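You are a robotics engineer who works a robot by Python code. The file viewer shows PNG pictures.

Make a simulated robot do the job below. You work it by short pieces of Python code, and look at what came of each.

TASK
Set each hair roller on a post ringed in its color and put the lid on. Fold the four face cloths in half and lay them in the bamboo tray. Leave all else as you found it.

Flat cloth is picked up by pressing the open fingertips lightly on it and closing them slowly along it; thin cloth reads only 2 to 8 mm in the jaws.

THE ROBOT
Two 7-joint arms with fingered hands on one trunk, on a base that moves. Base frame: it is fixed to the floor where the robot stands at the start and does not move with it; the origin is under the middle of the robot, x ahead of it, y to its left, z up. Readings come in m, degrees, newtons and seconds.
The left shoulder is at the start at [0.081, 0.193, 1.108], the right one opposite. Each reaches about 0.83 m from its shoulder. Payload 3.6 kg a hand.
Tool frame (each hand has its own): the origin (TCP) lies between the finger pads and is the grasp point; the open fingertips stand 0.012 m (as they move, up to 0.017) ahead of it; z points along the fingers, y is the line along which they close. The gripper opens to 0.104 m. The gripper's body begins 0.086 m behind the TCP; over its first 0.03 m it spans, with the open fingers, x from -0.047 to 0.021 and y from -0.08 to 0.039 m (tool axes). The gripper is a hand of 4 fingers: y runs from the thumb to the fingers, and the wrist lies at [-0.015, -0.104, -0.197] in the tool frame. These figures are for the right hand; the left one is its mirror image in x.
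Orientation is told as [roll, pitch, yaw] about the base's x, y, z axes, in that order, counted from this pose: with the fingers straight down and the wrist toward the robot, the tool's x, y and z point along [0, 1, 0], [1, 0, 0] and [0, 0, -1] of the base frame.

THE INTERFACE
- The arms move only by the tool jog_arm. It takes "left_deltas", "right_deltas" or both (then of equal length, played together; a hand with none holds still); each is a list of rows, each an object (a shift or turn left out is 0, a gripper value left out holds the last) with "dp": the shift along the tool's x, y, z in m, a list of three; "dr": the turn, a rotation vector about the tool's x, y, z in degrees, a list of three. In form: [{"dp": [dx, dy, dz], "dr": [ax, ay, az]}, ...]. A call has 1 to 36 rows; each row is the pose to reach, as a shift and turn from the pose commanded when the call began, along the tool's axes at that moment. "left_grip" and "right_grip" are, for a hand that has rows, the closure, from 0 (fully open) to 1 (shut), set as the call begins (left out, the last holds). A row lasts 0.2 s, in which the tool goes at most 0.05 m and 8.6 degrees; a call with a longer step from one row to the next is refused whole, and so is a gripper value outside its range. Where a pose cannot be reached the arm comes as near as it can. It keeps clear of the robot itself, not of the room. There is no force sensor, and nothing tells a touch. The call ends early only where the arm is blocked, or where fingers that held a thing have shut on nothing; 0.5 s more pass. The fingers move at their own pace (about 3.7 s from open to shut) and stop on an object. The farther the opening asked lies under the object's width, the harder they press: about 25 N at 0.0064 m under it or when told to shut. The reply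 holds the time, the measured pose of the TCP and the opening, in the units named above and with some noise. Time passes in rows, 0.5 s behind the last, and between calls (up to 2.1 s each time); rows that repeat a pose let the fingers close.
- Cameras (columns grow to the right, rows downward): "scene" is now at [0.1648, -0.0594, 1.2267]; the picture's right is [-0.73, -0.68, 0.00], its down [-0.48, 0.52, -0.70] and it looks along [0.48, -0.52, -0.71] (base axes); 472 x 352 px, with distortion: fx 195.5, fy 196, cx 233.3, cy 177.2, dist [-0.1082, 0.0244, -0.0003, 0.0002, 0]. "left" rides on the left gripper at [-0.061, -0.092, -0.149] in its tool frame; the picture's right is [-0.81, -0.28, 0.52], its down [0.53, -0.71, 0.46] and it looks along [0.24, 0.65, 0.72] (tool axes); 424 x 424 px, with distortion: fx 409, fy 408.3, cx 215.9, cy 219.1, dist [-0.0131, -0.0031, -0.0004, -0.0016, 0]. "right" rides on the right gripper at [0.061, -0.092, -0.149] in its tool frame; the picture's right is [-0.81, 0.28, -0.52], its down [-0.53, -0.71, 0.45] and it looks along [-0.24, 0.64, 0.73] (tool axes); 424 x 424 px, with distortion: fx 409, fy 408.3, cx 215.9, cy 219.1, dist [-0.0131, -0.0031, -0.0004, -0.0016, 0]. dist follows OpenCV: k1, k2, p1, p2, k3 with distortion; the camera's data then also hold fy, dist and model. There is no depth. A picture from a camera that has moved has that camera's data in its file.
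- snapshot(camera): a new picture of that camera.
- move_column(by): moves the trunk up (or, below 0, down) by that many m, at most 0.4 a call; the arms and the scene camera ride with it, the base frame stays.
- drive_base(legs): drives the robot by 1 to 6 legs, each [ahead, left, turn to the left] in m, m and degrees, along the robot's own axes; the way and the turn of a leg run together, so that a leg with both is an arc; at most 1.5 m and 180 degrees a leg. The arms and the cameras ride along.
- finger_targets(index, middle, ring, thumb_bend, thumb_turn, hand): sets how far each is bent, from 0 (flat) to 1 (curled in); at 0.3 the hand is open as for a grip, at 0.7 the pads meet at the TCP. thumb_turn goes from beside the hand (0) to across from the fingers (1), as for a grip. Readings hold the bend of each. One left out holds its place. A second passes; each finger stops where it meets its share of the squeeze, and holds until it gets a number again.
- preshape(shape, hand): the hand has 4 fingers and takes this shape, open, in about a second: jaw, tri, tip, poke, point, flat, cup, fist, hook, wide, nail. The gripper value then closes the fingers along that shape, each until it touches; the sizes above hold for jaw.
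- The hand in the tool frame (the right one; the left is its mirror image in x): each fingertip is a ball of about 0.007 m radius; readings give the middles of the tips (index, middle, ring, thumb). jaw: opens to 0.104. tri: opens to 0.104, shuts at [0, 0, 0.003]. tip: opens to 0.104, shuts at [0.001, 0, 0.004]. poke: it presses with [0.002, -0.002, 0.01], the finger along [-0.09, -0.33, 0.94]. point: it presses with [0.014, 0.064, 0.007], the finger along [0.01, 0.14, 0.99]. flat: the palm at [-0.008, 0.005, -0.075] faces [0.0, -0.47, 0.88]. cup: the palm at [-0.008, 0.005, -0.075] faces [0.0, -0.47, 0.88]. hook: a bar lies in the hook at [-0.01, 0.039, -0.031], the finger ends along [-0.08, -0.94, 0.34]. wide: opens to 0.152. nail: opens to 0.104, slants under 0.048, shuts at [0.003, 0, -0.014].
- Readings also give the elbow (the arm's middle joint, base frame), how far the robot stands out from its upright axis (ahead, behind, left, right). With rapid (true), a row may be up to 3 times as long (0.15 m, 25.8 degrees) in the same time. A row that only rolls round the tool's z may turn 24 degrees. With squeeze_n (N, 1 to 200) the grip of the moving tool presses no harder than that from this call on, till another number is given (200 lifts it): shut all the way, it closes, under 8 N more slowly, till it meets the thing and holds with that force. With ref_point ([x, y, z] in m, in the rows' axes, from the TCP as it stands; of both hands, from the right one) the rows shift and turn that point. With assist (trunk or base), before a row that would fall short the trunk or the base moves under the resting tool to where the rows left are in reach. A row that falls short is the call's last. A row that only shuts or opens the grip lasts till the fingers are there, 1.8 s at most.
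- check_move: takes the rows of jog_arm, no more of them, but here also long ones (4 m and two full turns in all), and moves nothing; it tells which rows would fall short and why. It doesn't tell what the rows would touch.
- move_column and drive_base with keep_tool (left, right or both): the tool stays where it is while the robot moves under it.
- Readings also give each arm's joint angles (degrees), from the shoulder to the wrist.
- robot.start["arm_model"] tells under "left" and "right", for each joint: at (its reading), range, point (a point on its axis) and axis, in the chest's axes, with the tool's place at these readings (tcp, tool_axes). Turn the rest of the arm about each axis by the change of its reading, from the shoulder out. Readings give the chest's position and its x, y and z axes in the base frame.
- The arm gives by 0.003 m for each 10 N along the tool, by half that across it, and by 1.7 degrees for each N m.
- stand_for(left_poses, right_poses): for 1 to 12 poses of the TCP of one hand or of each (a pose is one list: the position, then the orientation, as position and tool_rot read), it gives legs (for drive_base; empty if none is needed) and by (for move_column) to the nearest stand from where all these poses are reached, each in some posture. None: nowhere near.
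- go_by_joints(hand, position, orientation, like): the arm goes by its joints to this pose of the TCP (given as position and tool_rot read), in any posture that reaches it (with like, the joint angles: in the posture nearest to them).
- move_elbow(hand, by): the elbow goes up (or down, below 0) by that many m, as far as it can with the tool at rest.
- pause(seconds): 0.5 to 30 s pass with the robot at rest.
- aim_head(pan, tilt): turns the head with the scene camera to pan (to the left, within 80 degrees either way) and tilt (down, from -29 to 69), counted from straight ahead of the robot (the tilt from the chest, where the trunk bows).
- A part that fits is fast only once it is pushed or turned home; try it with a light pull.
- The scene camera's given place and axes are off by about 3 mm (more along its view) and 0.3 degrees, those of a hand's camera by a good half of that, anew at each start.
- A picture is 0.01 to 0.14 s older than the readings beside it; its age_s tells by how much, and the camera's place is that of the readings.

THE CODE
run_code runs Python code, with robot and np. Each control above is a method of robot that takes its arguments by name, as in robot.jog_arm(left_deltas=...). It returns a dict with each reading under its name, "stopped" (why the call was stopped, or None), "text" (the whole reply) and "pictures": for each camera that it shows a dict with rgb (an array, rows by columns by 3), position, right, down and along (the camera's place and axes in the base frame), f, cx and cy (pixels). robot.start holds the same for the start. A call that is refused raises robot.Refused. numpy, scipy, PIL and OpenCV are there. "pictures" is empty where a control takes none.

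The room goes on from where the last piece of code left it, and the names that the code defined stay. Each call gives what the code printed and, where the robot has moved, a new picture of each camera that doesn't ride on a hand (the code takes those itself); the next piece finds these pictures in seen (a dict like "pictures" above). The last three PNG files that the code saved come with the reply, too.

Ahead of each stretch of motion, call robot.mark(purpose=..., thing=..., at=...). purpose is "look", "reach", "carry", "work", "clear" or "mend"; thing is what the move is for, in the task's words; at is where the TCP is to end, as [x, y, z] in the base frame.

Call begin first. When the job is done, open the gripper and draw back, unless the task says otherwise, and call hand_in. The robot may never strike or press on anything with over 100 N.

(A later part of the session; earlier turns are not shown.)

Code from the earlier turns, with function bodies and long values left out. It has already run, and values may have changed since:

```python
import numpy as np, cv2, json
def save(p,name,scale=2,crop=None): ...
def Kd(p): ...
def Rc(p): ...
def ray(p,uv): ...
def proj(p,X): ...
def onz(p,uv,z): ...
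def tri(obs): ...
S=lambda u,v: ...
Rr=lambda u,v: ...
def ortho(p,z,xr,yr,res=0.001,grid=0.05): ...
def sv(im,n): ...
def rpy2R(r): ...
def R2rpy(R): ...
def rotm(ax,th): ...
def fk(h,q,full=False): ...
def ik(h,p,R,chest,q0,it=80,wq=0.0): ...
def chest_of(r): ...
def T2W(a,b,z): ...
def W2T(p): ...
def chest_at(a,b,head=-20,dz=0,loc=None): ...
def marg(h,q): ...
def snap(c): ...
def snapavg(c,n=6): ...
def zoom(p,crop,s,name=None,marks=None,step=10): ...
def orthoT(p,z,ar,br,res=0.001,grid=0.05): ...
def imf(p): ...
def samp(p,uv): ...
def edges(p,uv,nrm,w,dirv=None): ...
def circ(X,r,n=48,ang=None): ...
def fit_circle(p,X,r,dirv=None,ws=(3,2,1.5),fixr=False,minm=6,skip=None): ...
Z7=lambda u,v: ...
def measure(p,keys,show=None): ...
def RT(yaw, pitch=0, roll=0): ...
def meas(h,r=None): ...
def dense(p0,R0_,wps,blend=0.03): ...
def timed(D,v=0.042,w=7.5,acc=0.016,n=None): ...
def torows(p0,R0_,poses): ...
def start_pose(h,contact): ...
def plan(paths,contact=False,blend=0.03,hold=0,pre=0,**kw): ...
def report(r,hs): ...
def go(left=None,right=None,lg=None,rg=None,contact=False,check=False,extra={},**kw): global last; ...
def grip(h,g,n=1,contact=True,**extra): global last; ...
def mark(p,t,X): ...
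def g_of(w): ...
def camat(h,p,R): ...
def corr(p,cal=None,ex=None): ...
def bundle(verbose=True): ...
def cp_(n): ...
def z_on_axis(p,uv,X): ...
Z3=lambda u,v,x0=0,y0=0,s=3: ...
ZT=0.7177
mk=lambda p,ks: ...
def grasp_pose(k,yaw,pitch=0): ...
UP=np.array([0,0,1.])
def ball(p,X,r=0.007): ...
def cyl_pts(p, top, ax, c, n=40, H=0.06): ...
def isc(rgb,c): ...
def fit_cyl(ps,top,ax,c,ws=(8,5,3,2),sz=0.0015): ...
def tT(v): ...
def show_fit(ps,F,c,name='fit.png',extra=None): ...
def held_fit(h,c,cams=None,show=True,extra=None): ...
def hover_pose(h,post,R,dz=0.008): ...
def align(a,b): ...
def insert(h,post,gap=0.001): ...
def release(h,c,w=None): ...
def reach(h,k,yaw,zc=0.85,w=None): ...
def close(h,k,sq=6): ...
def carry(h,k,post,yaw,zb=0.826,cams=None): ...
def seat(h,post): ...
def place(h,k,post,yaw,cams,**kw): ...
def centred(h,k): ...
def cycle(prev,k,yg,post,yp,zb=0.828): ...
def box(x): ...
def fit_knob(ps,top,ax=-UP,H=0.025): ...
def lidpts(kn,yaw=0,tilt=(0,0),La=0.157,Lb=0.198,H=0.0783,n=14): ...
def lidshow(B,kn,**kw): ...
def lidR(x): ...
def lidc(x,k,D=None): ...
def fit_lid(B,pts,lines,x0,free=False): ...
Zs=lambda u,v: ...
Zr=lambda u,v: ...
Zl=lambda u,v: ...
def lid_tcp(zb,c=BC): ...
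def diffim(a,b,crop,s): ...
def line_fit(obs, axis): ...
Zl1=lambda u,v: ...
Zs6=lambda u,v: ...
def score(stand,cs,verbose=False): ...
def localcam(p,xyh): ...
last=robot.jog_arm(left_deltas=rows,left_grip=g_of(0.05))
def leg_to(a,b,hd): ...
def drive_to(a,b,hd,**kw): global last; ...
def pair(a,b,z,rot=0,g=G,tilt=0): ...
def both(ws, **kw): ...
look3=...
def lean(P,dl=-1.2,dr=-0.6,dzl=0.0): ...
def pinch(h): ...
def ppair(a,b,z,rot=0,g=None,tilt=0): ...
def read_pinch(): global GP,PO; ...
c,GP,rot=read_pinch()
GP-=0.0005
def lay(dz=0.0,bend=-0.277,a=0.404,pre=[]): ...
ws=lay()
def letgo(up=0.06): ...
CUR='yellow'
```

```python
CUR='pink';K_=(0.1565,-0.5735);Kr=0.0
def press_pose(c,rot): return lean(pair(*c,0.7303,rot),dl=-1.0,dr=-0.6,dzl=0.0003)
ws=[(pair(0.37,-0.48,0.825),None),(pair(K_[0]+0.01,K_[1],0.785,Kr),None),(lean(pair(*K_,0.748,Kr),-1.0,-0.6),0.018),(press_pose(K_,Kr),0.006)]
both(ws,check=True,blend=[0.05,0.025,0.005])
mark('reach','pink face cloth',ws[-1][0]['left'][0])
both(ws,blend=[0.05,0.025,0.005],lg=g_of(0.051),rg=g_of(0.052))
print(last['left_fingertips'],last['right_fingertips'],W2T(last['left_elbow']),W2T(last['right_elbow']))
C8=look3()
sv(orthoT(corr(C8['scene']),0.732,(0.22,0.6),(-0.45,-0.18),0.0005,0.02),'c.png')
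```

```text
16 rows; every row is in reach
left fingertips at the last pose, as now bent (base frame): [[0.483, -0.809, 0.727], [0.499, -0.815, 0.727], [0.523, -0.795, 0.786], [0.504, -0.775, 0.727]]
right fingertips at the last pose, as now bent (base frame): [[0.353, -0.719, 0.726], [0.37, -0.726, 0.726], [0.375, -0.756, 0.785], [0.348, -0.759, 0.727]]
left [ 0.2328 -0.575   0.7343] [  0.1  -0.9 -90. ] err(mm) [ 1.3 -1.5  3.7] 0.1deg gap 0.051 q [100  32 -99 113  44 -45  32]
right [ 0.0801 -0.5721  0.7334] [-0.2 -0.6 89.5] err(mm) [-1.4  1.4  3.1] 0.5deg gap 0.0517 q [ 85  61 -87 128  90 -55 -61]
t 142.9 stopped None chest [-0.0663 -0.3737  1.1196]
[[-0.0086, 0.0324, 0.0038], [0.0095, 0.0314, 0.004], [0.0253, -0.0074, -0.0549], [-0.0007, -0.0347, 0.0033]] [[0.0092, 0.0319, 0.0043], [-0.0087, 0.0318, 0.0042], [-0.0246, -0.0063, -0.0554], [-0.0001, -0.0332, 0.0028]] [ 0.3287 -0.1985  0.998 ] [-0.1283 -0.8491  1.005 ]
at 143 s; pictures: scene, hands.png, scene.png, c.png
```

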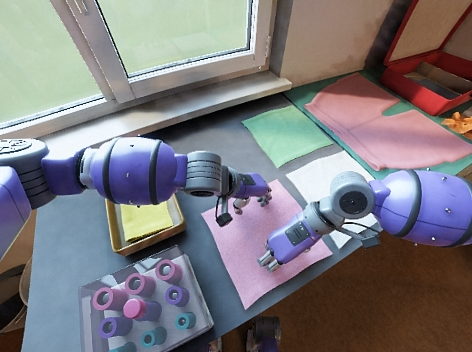

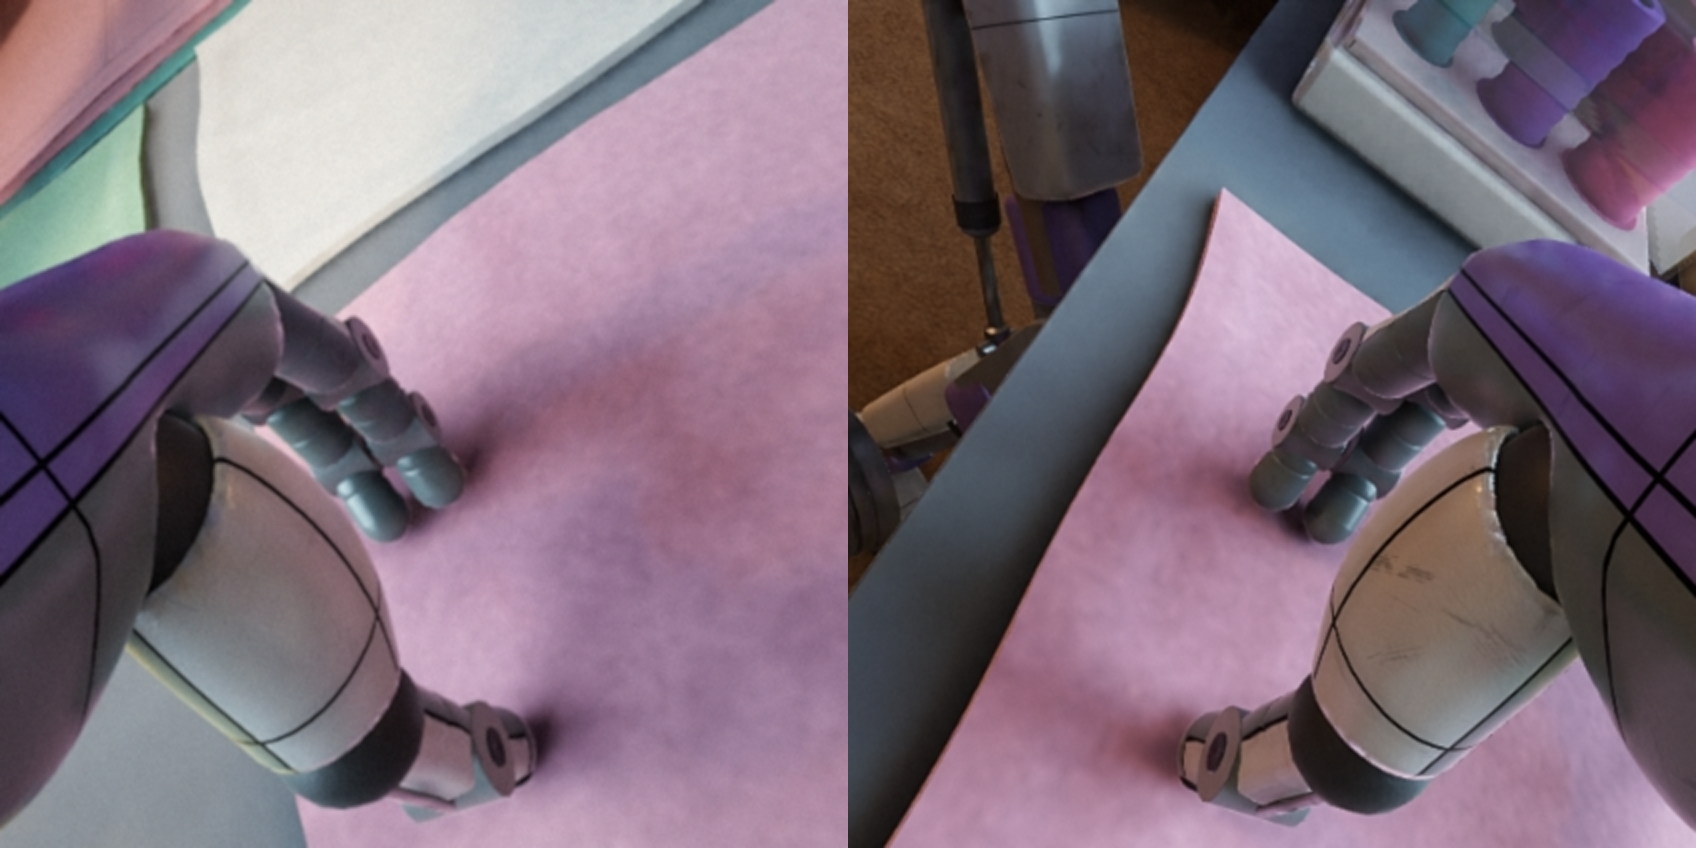

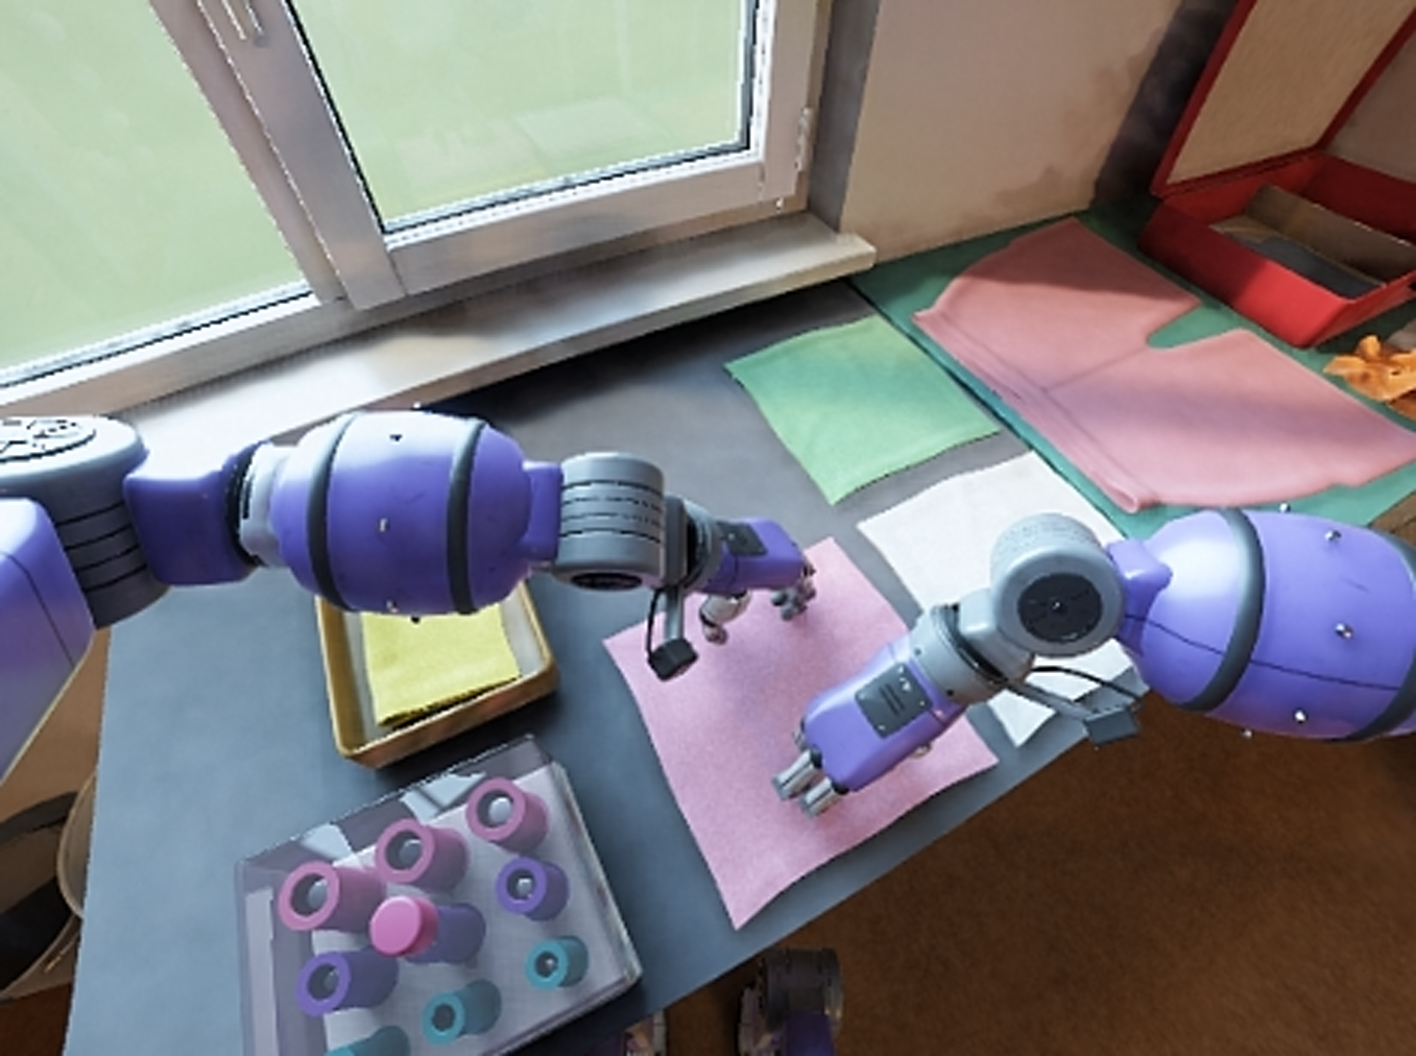

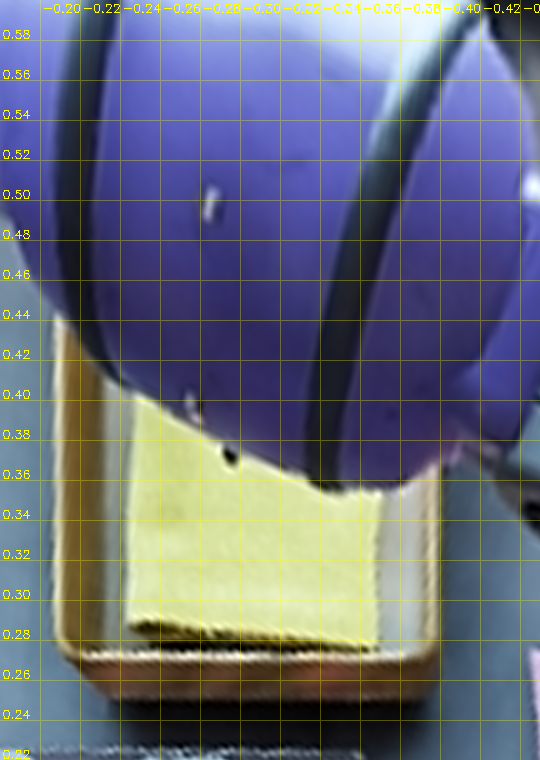

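```python
def gather():
    global last
    mark('work',CUR+' face cloth',meas('left')[0])
    last=robot.jog_arm(left_deltas=[{}]*9,right_deltas=[{}]*9,left_grip=1.0,right_grip=1.0,squeeze_n=20);report(last,['left','right'])
    return read_pinch()
c,GP,rot=gather()
C9=look3()
sv(np.hstack([orthoT(corr(C9[k]),ZT+0.004,(c[0]-0.175,c[0]+0.175),(c[1]-0.175,c[1]+0.175),0.0007,0.05) for k in('scene','left','right')]),'c.png')
```

```text
left [ 0.2326 -0.5744  0.733 ] [  0.1  -0.9 -90. ] err(mm) [ 1.1 -0.9  2.4] 0.1deg gap 0.0015 q [100  32 -99 113  44 -45  32]
right [ 0.0808 -0.5716  0.7327] [-0.2 -0.6 89.6] err(mm) [-0.7  1.9  2.4] 0.4deg gap 0.0 q [ 85  61 -87 127  90 -55 -61]
t 147.2 stopped None chest [-0.066  -0.3737  1.1195]
pinch centre [ 0.1563 -0.5726  0.7308] dist 0.1523 rot 6.7 {'left': array([-0.0007, -0.0107,  0.002 ]), 'right': array([ 0.    , -0.01  ,  0.0018])}
at 147 s; pictures: scene, hands.png, scene.png, c.png
```

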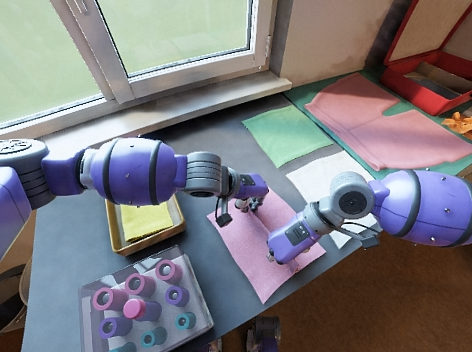

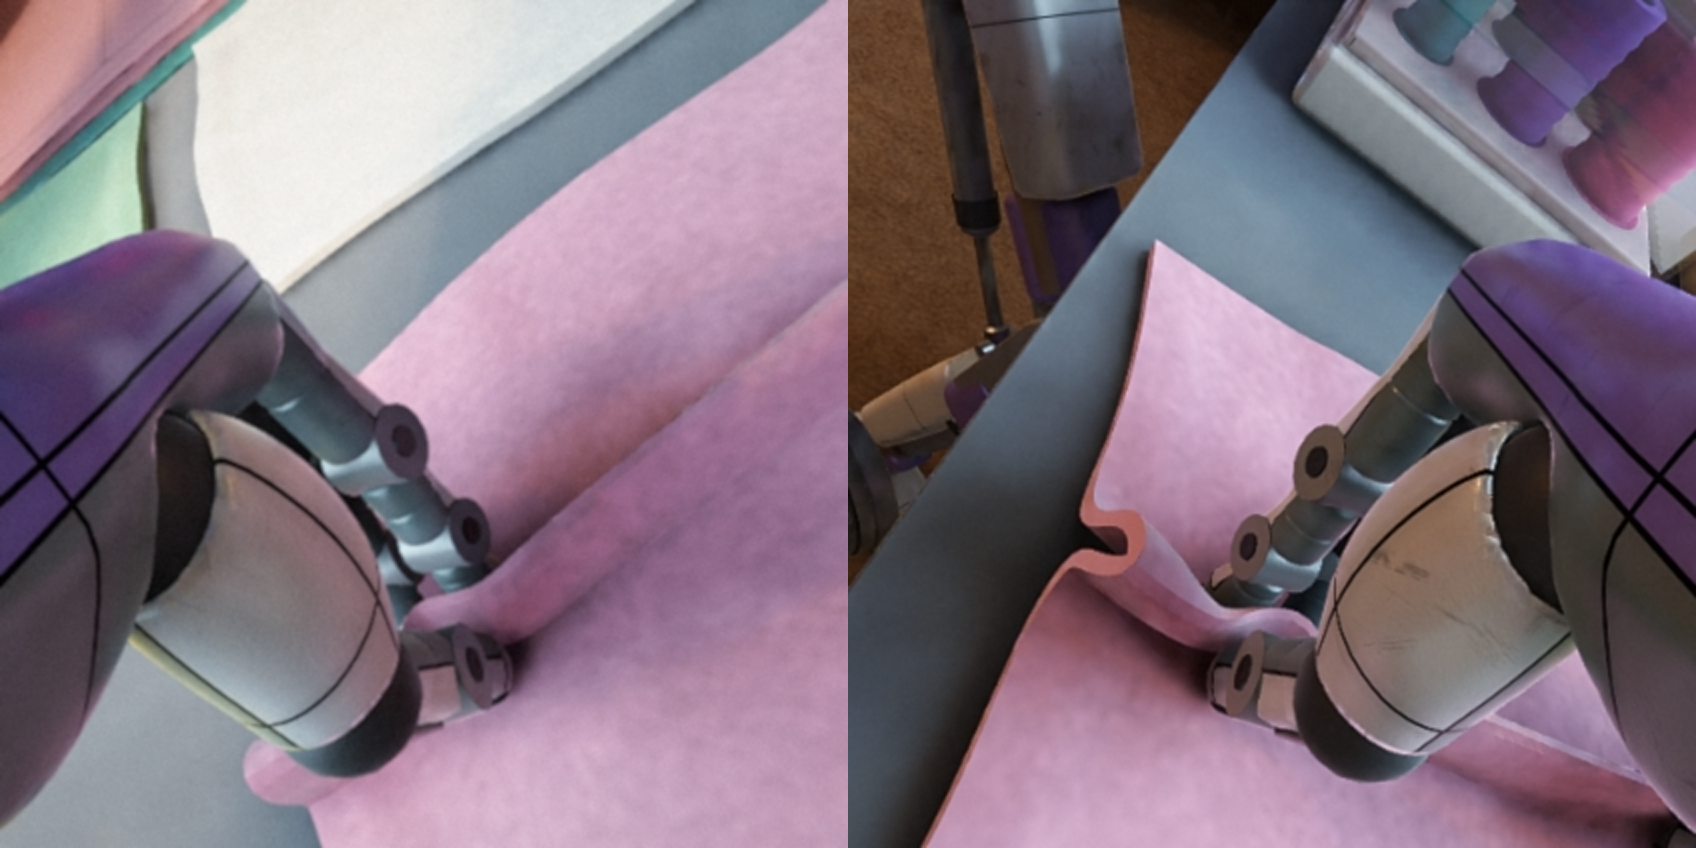

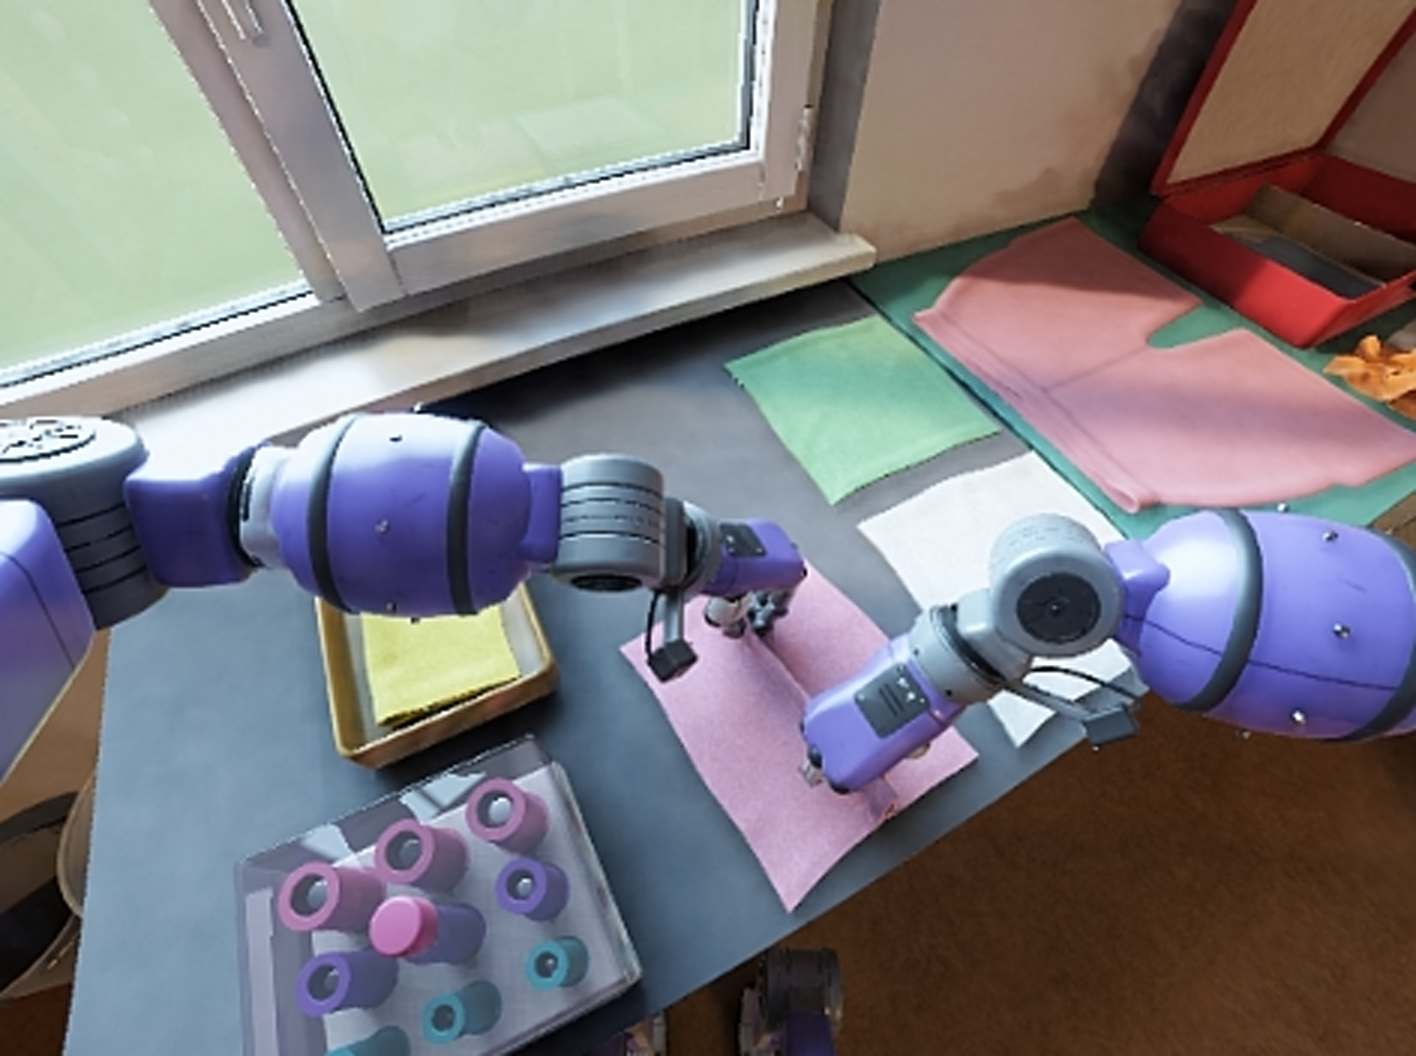

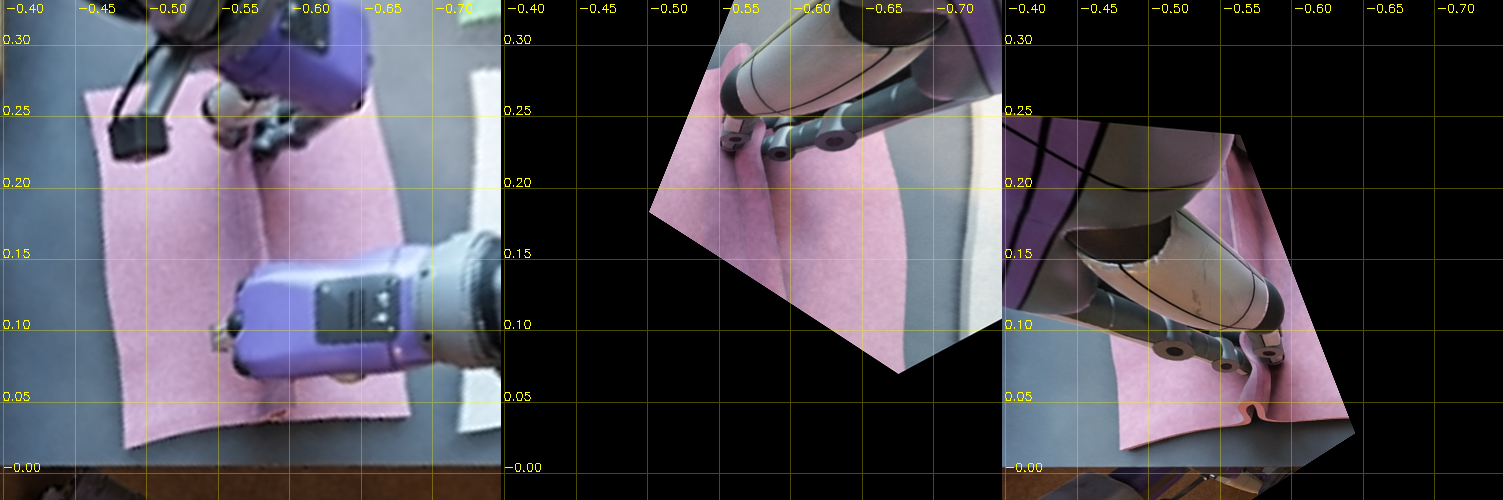

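```python
GP-=0.0005
ws=[(ppair(c[0],c[1],0.765,rot*0.7),0.012),(ppair(c[0]+0.02,c[1],0.845,rot*0.2),0.024),(ppair(0.404,-0.55,0.85),0.034)]
mark('work','pink face cloth',ws[-1][0]['left'][0])
both(ws,contact=True,blend=[0.015,0.03])
read_pinch();C10=look3()
sv(orthoT(corr(C10['scene']),0.732,(0.22,0.6),(-0.45,-0.18),0.0005,0.02),'c.png')
```

```text
left [ 0.4812 -0.561   0.8528] [  0.3  -0.1 -89.7] err(mm) [ 0.8 -0.3  0.8] 0.4deg gap 0.0 q [113  32 -84  71 100 -54 -31]
right [ 0.3273 -0.5397  0.8515] [-0.  -0.1 89.9] err(mm) [-1.1  0.3 -0.3] 0.1deg gap 0.0 q [107  22 -78  82 108 -75 -62]
t 150.9 stopped None chest [-0.0658 -0.3743  1.1191]
pinch centre [ 0.4036 -0.55    0.8502] dist 0.1527 rot -0.3 {'left': array([-0.0012, -0.0106,  0.002 ]), 'right': array([ 0.    , -0.01  ,  0.0018])}
at 151 s; pictures: scene, hands.png, scene.png, c.png
```

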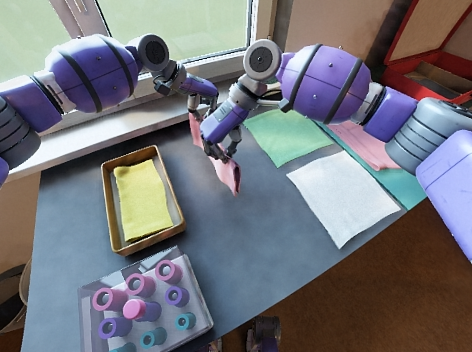

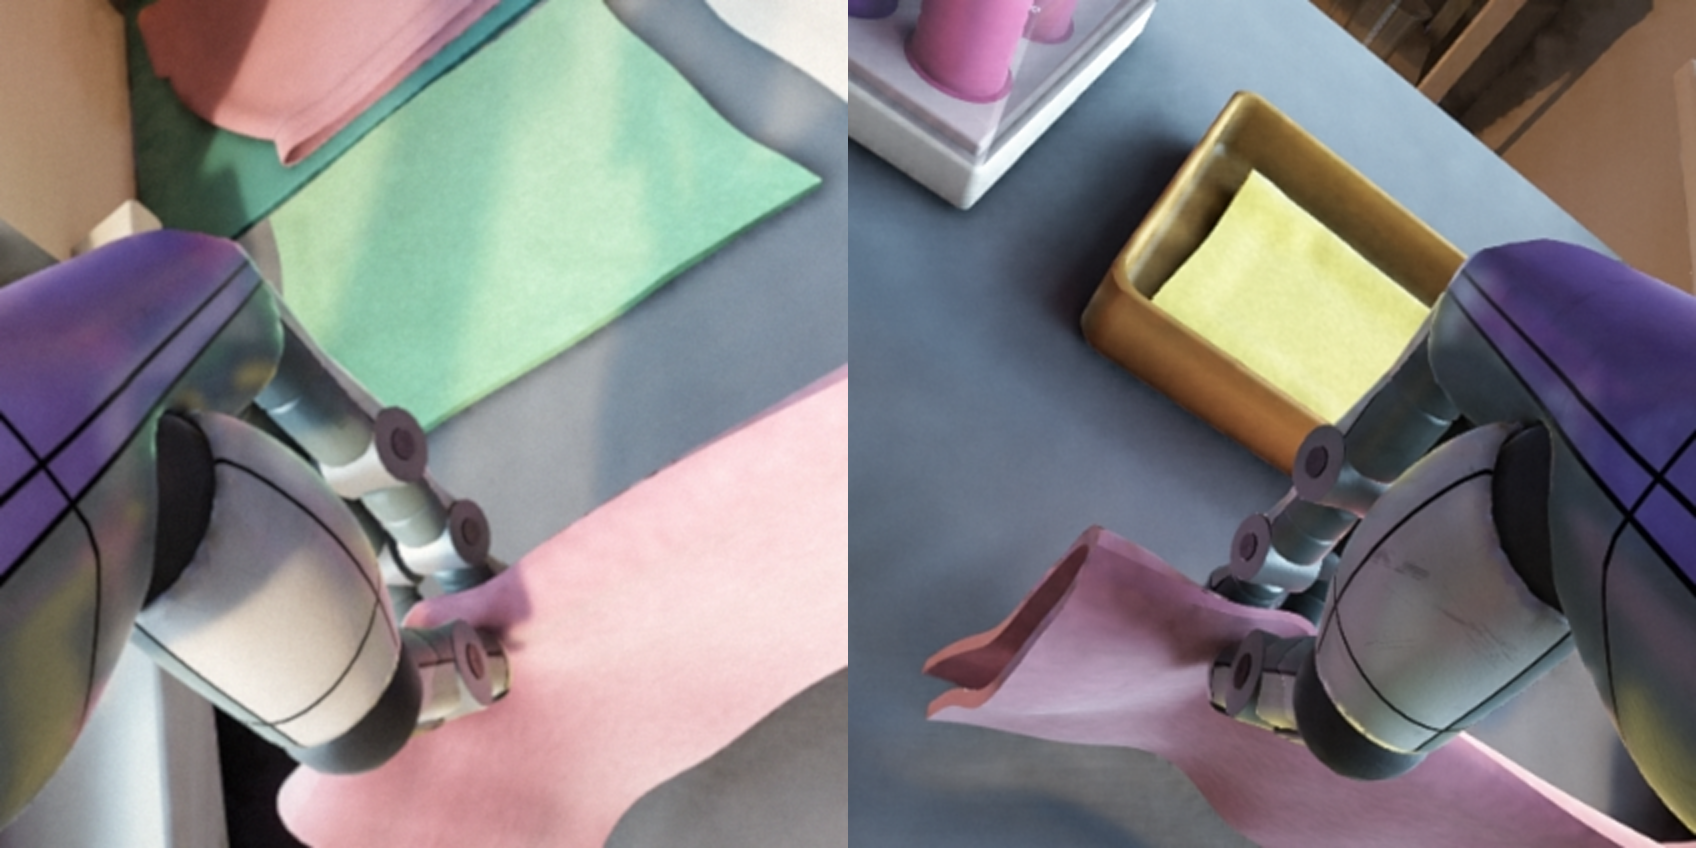

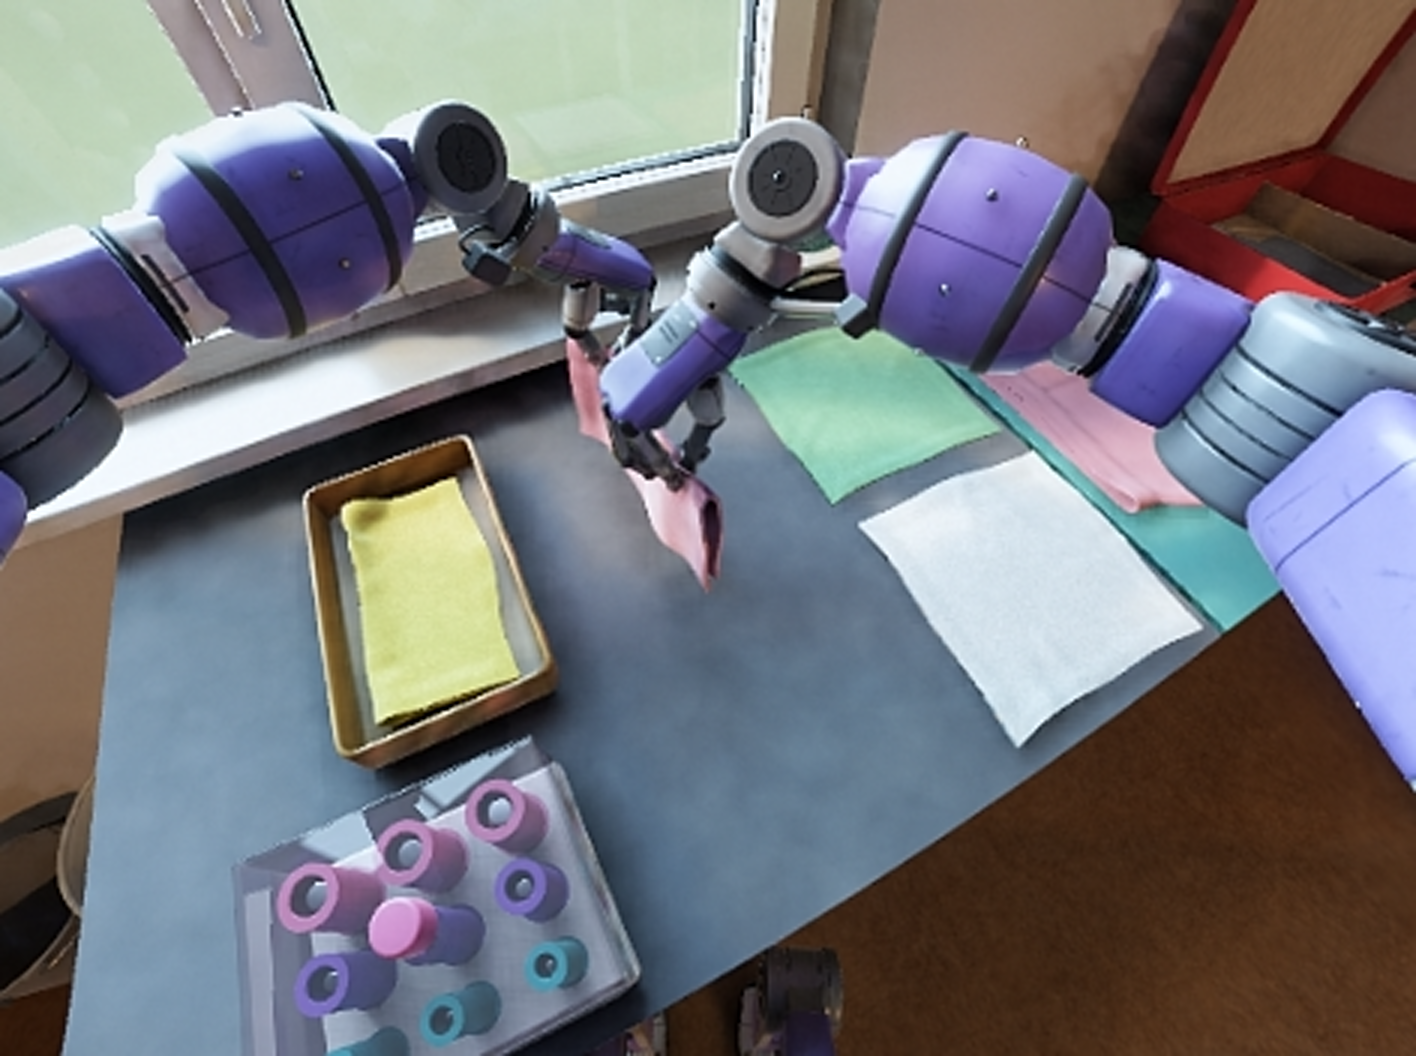

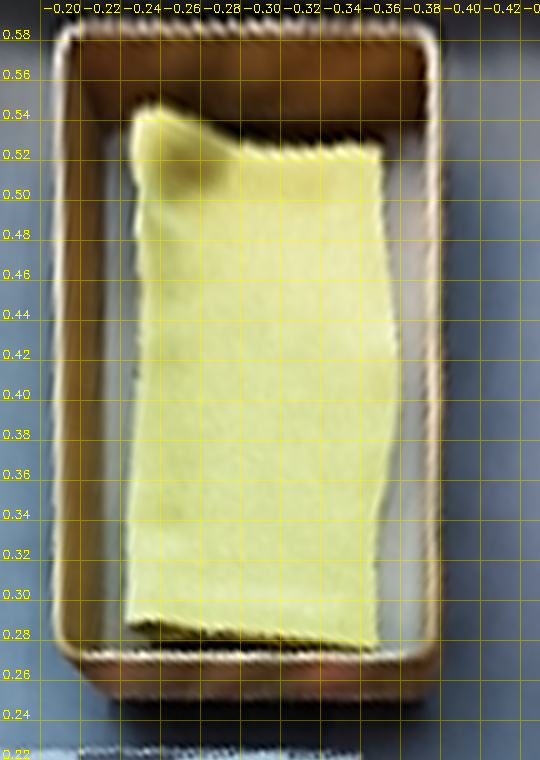

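```python
ws=lay(dz=0.005,bend=-0.279);mark('carry','pink face cloth',ws[-1][0]['left'][0])
both(ws,blend=0.02)
read_pinch();C11=look3()
```

```text
left [ 0.4819 -0.2895  0.764 ] [ -0.3   0.3 -90.1] err(mm) [1. 0. 0.] 0.4deg gap 0.0 q [ 94  68 -80  84 115 -52 -63]
right [ 0.329  -0.2697  0.7636] [ 0.   0.  89.9] err(mm) [ 0.6 -0.7 -0.2] 0.1deg gap 0.0 q [ 99 -13 -90  66  92 -57 -45]
t 154.6 stopped None chest [-0.0656 -0.3743  1.1196]
pinch centre [ 0.4048 -0.2794  0.7619] dist 0.1518 rot 0.3 {'left': array([-0.0012, -0.0106,  0.002 ]), 'right': array([ 0.    , -0.01  ,  0.0018])}
at 155 s; pictures: scene, hands.png, scene.png
```

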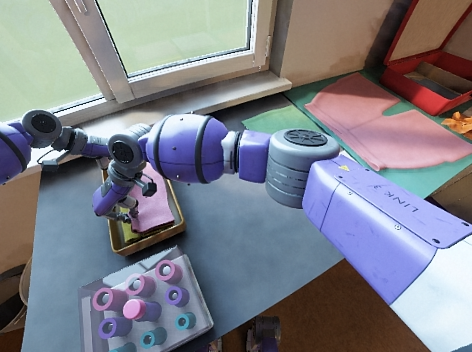

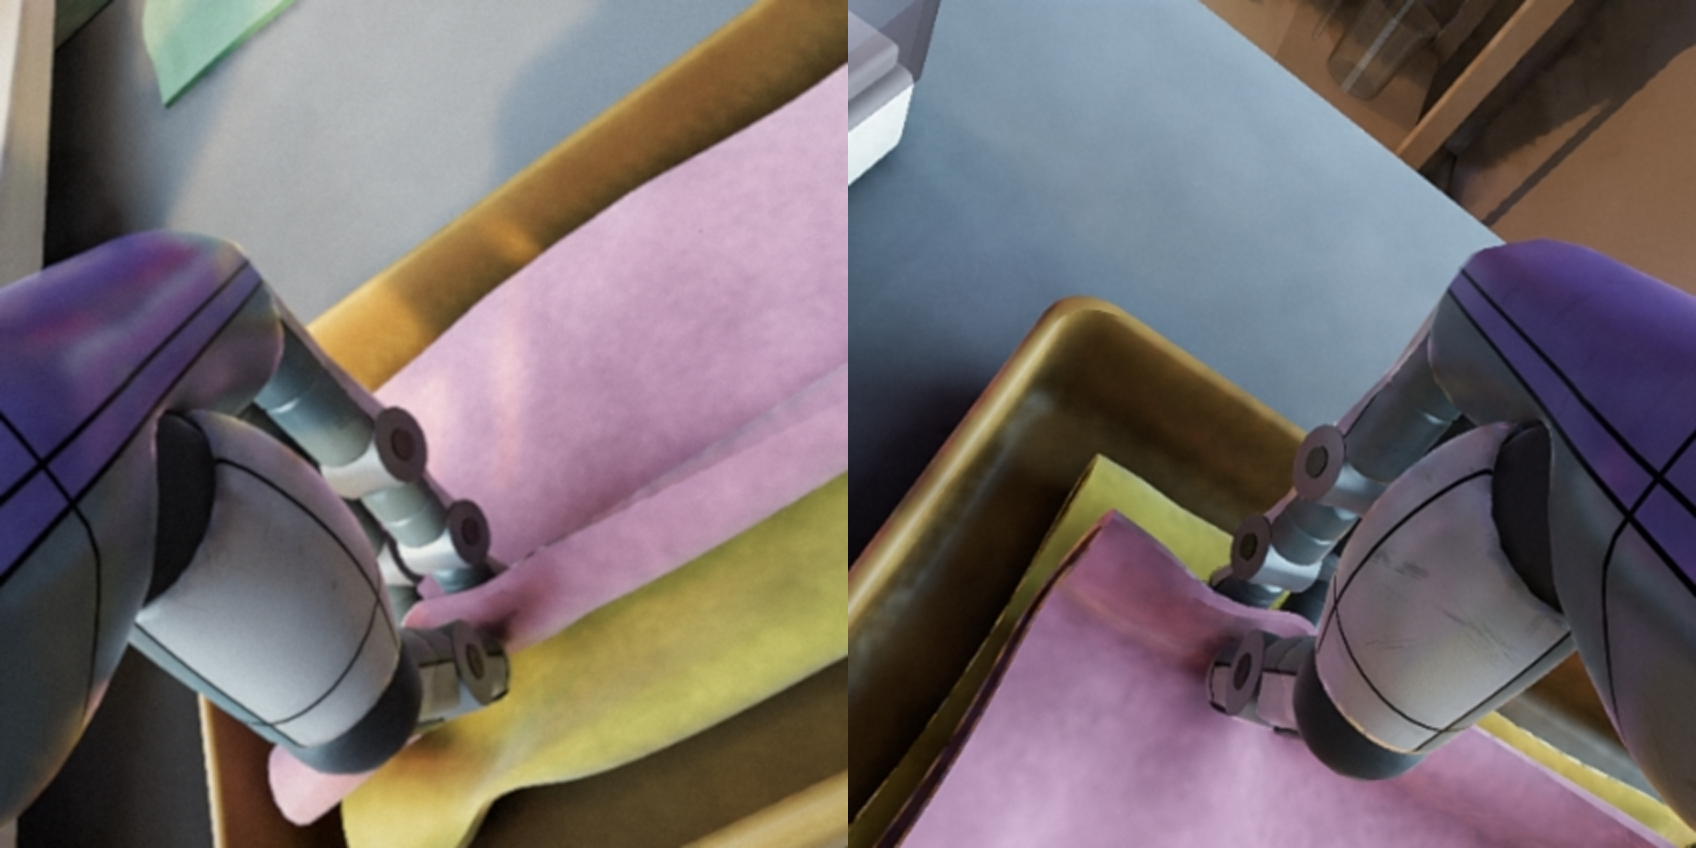

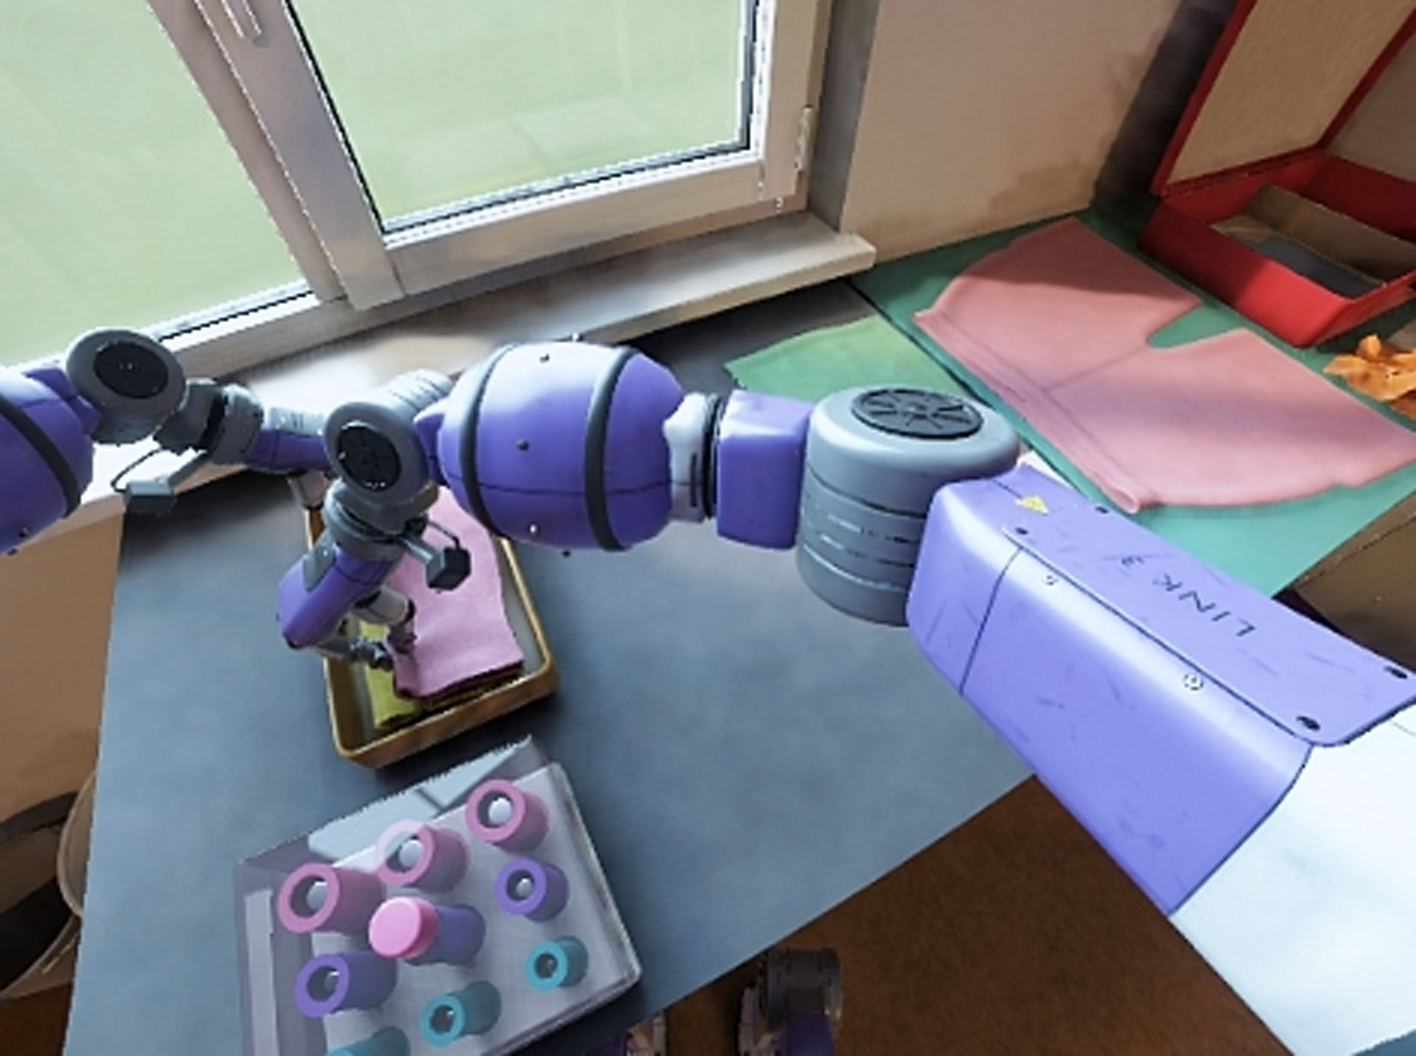

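```python
letgo();C12=look3()
```

```text
left [ 0.4811 -0.2888  0.824 ] [ -0.3   0.4 -90.1] err(mm) [-0.8  0.8 -0. ] 0.1deg gap 0.025 q [102  71 -80  89 115 -58 -57]
right [ 0.3291 -0.2696  0.8229] [ 0.   0.  89.8] err(mm) [ 0.1  0.1 -0.7] 0.1deg gap 0.0238 q [105 -12 -87  72  95 -61 -39]
t 157.3 stopped None chest [-0.0657 -0.3741  1.1198]
at 157 s; pictures: scene, hands.png, scene.png
```

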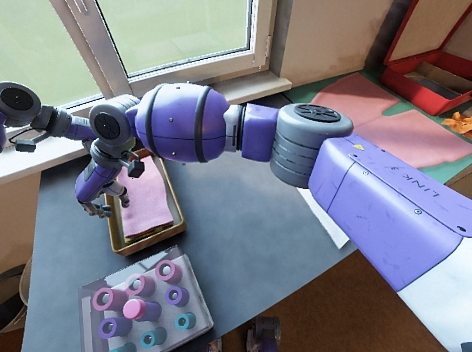

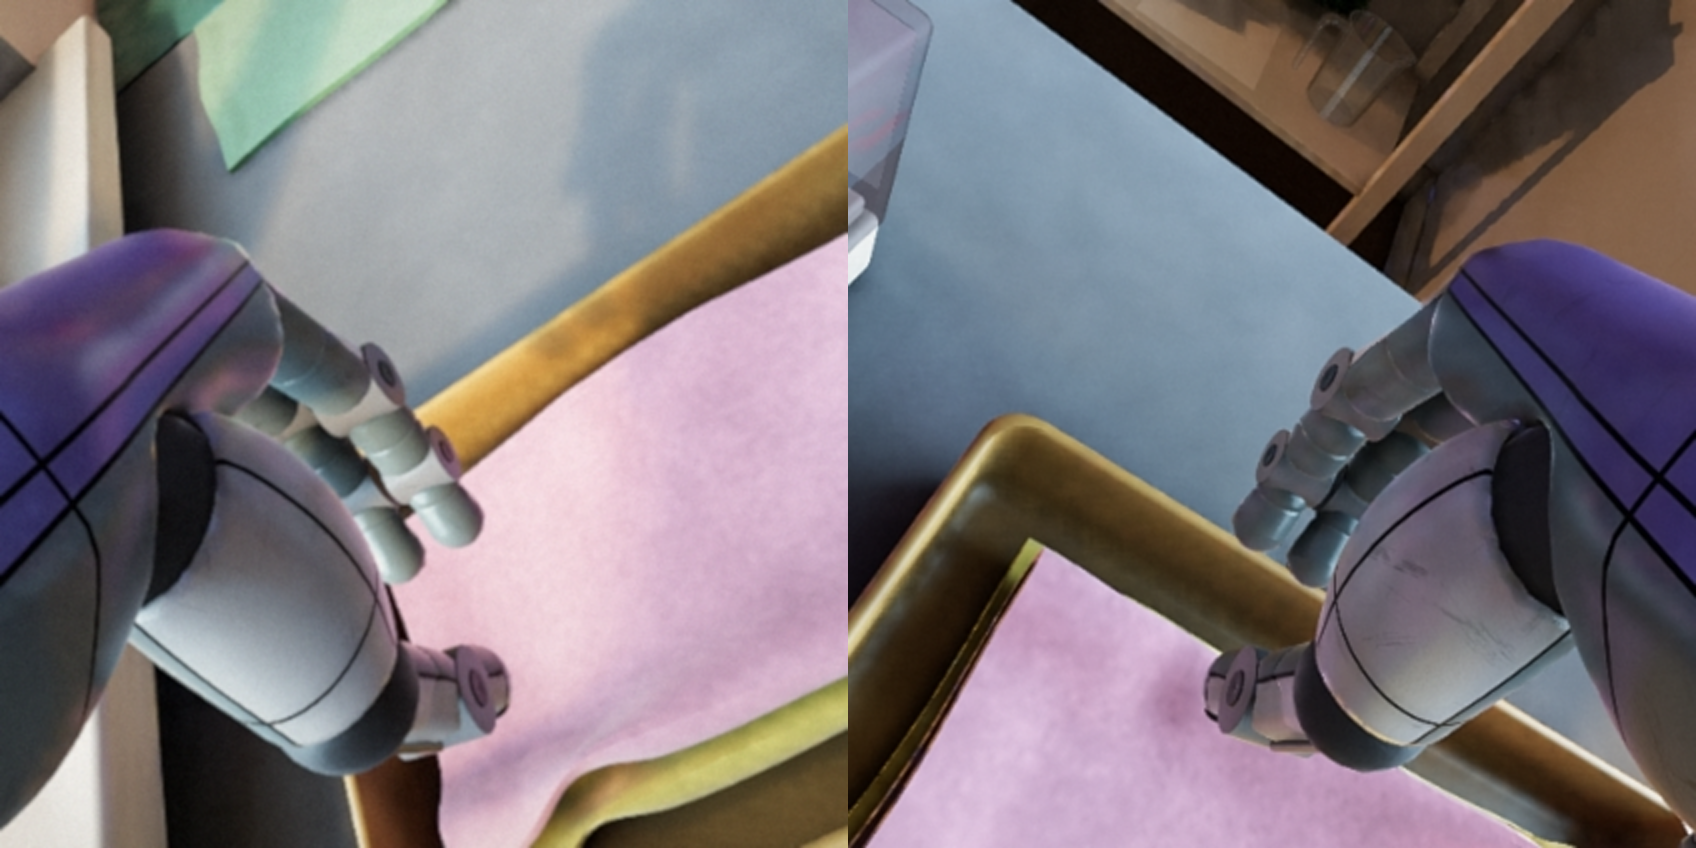

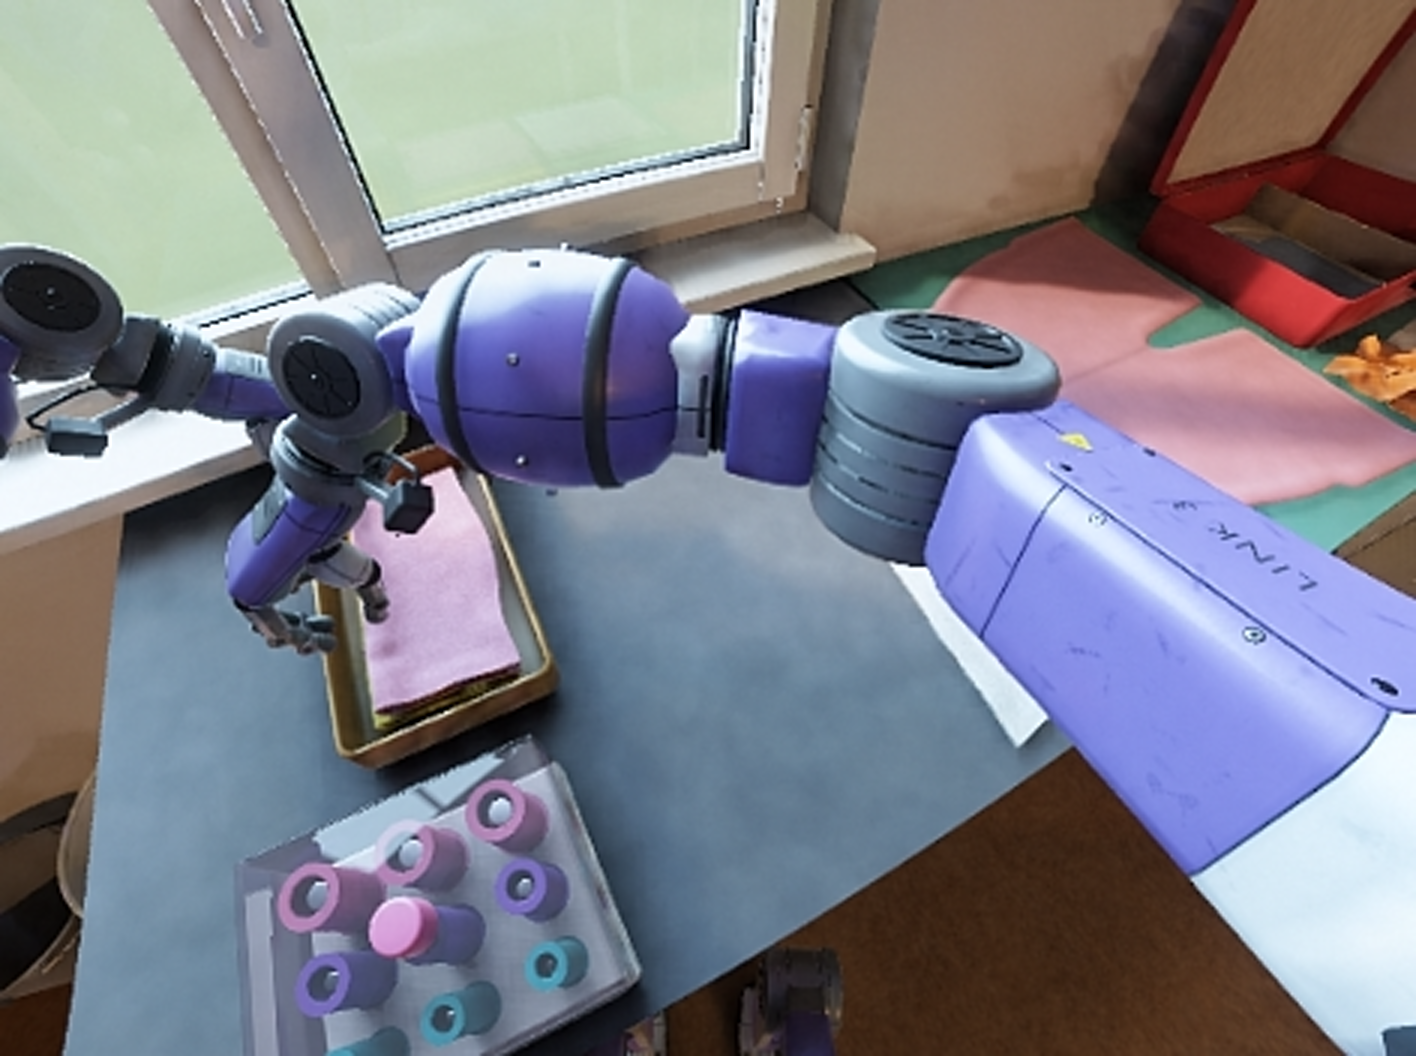

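```python
Rl=RT(-90);tp=T2W(0.514,-0.279,0.748)
mark('work','face cloths in the tray',tp)
go(left=[(tp+0.04*UP,Rl),(tp,Rl,0.012)],blend=0.02)
D1=snapavg('left',3)
mark('clear','face cloths in the tray',tp+0.075*UP)
go(left=[(T2W(0.50,-0.279,0.825),Rl,0.025)])
D2=snapavg('left',3)
sv(np.hstack([zoom(D1,(0,0,424,424),2,step=0),zoom(D2,(0,0,424,424),2,step=0)]),'hands.png')
```

```text
left [ 0.5148 -0.2796  0.7495] [  0.   -0.4 -90.2] err(mm) [ 0.8 -0.6  1.5] 0.4deg gap 0.0253 q [ 94  63 -78  71 120 -56 -72]
t 158.9 stopped None chest [-0.0661 -0.3742  1.1199]
left [ 0.4991 -0.2792  0.8233] [  0.4   0.2 -89.6] err(mm) [-0.9 -0.2 -1.7] 0.6deg gap 0.0245 q [102  70 -79  84 116 -59 -61]
t 160.2 stopped None chest [-0.0657 -0.3742  1.1196]
at 160 s; pictures: scene, hands.png
```

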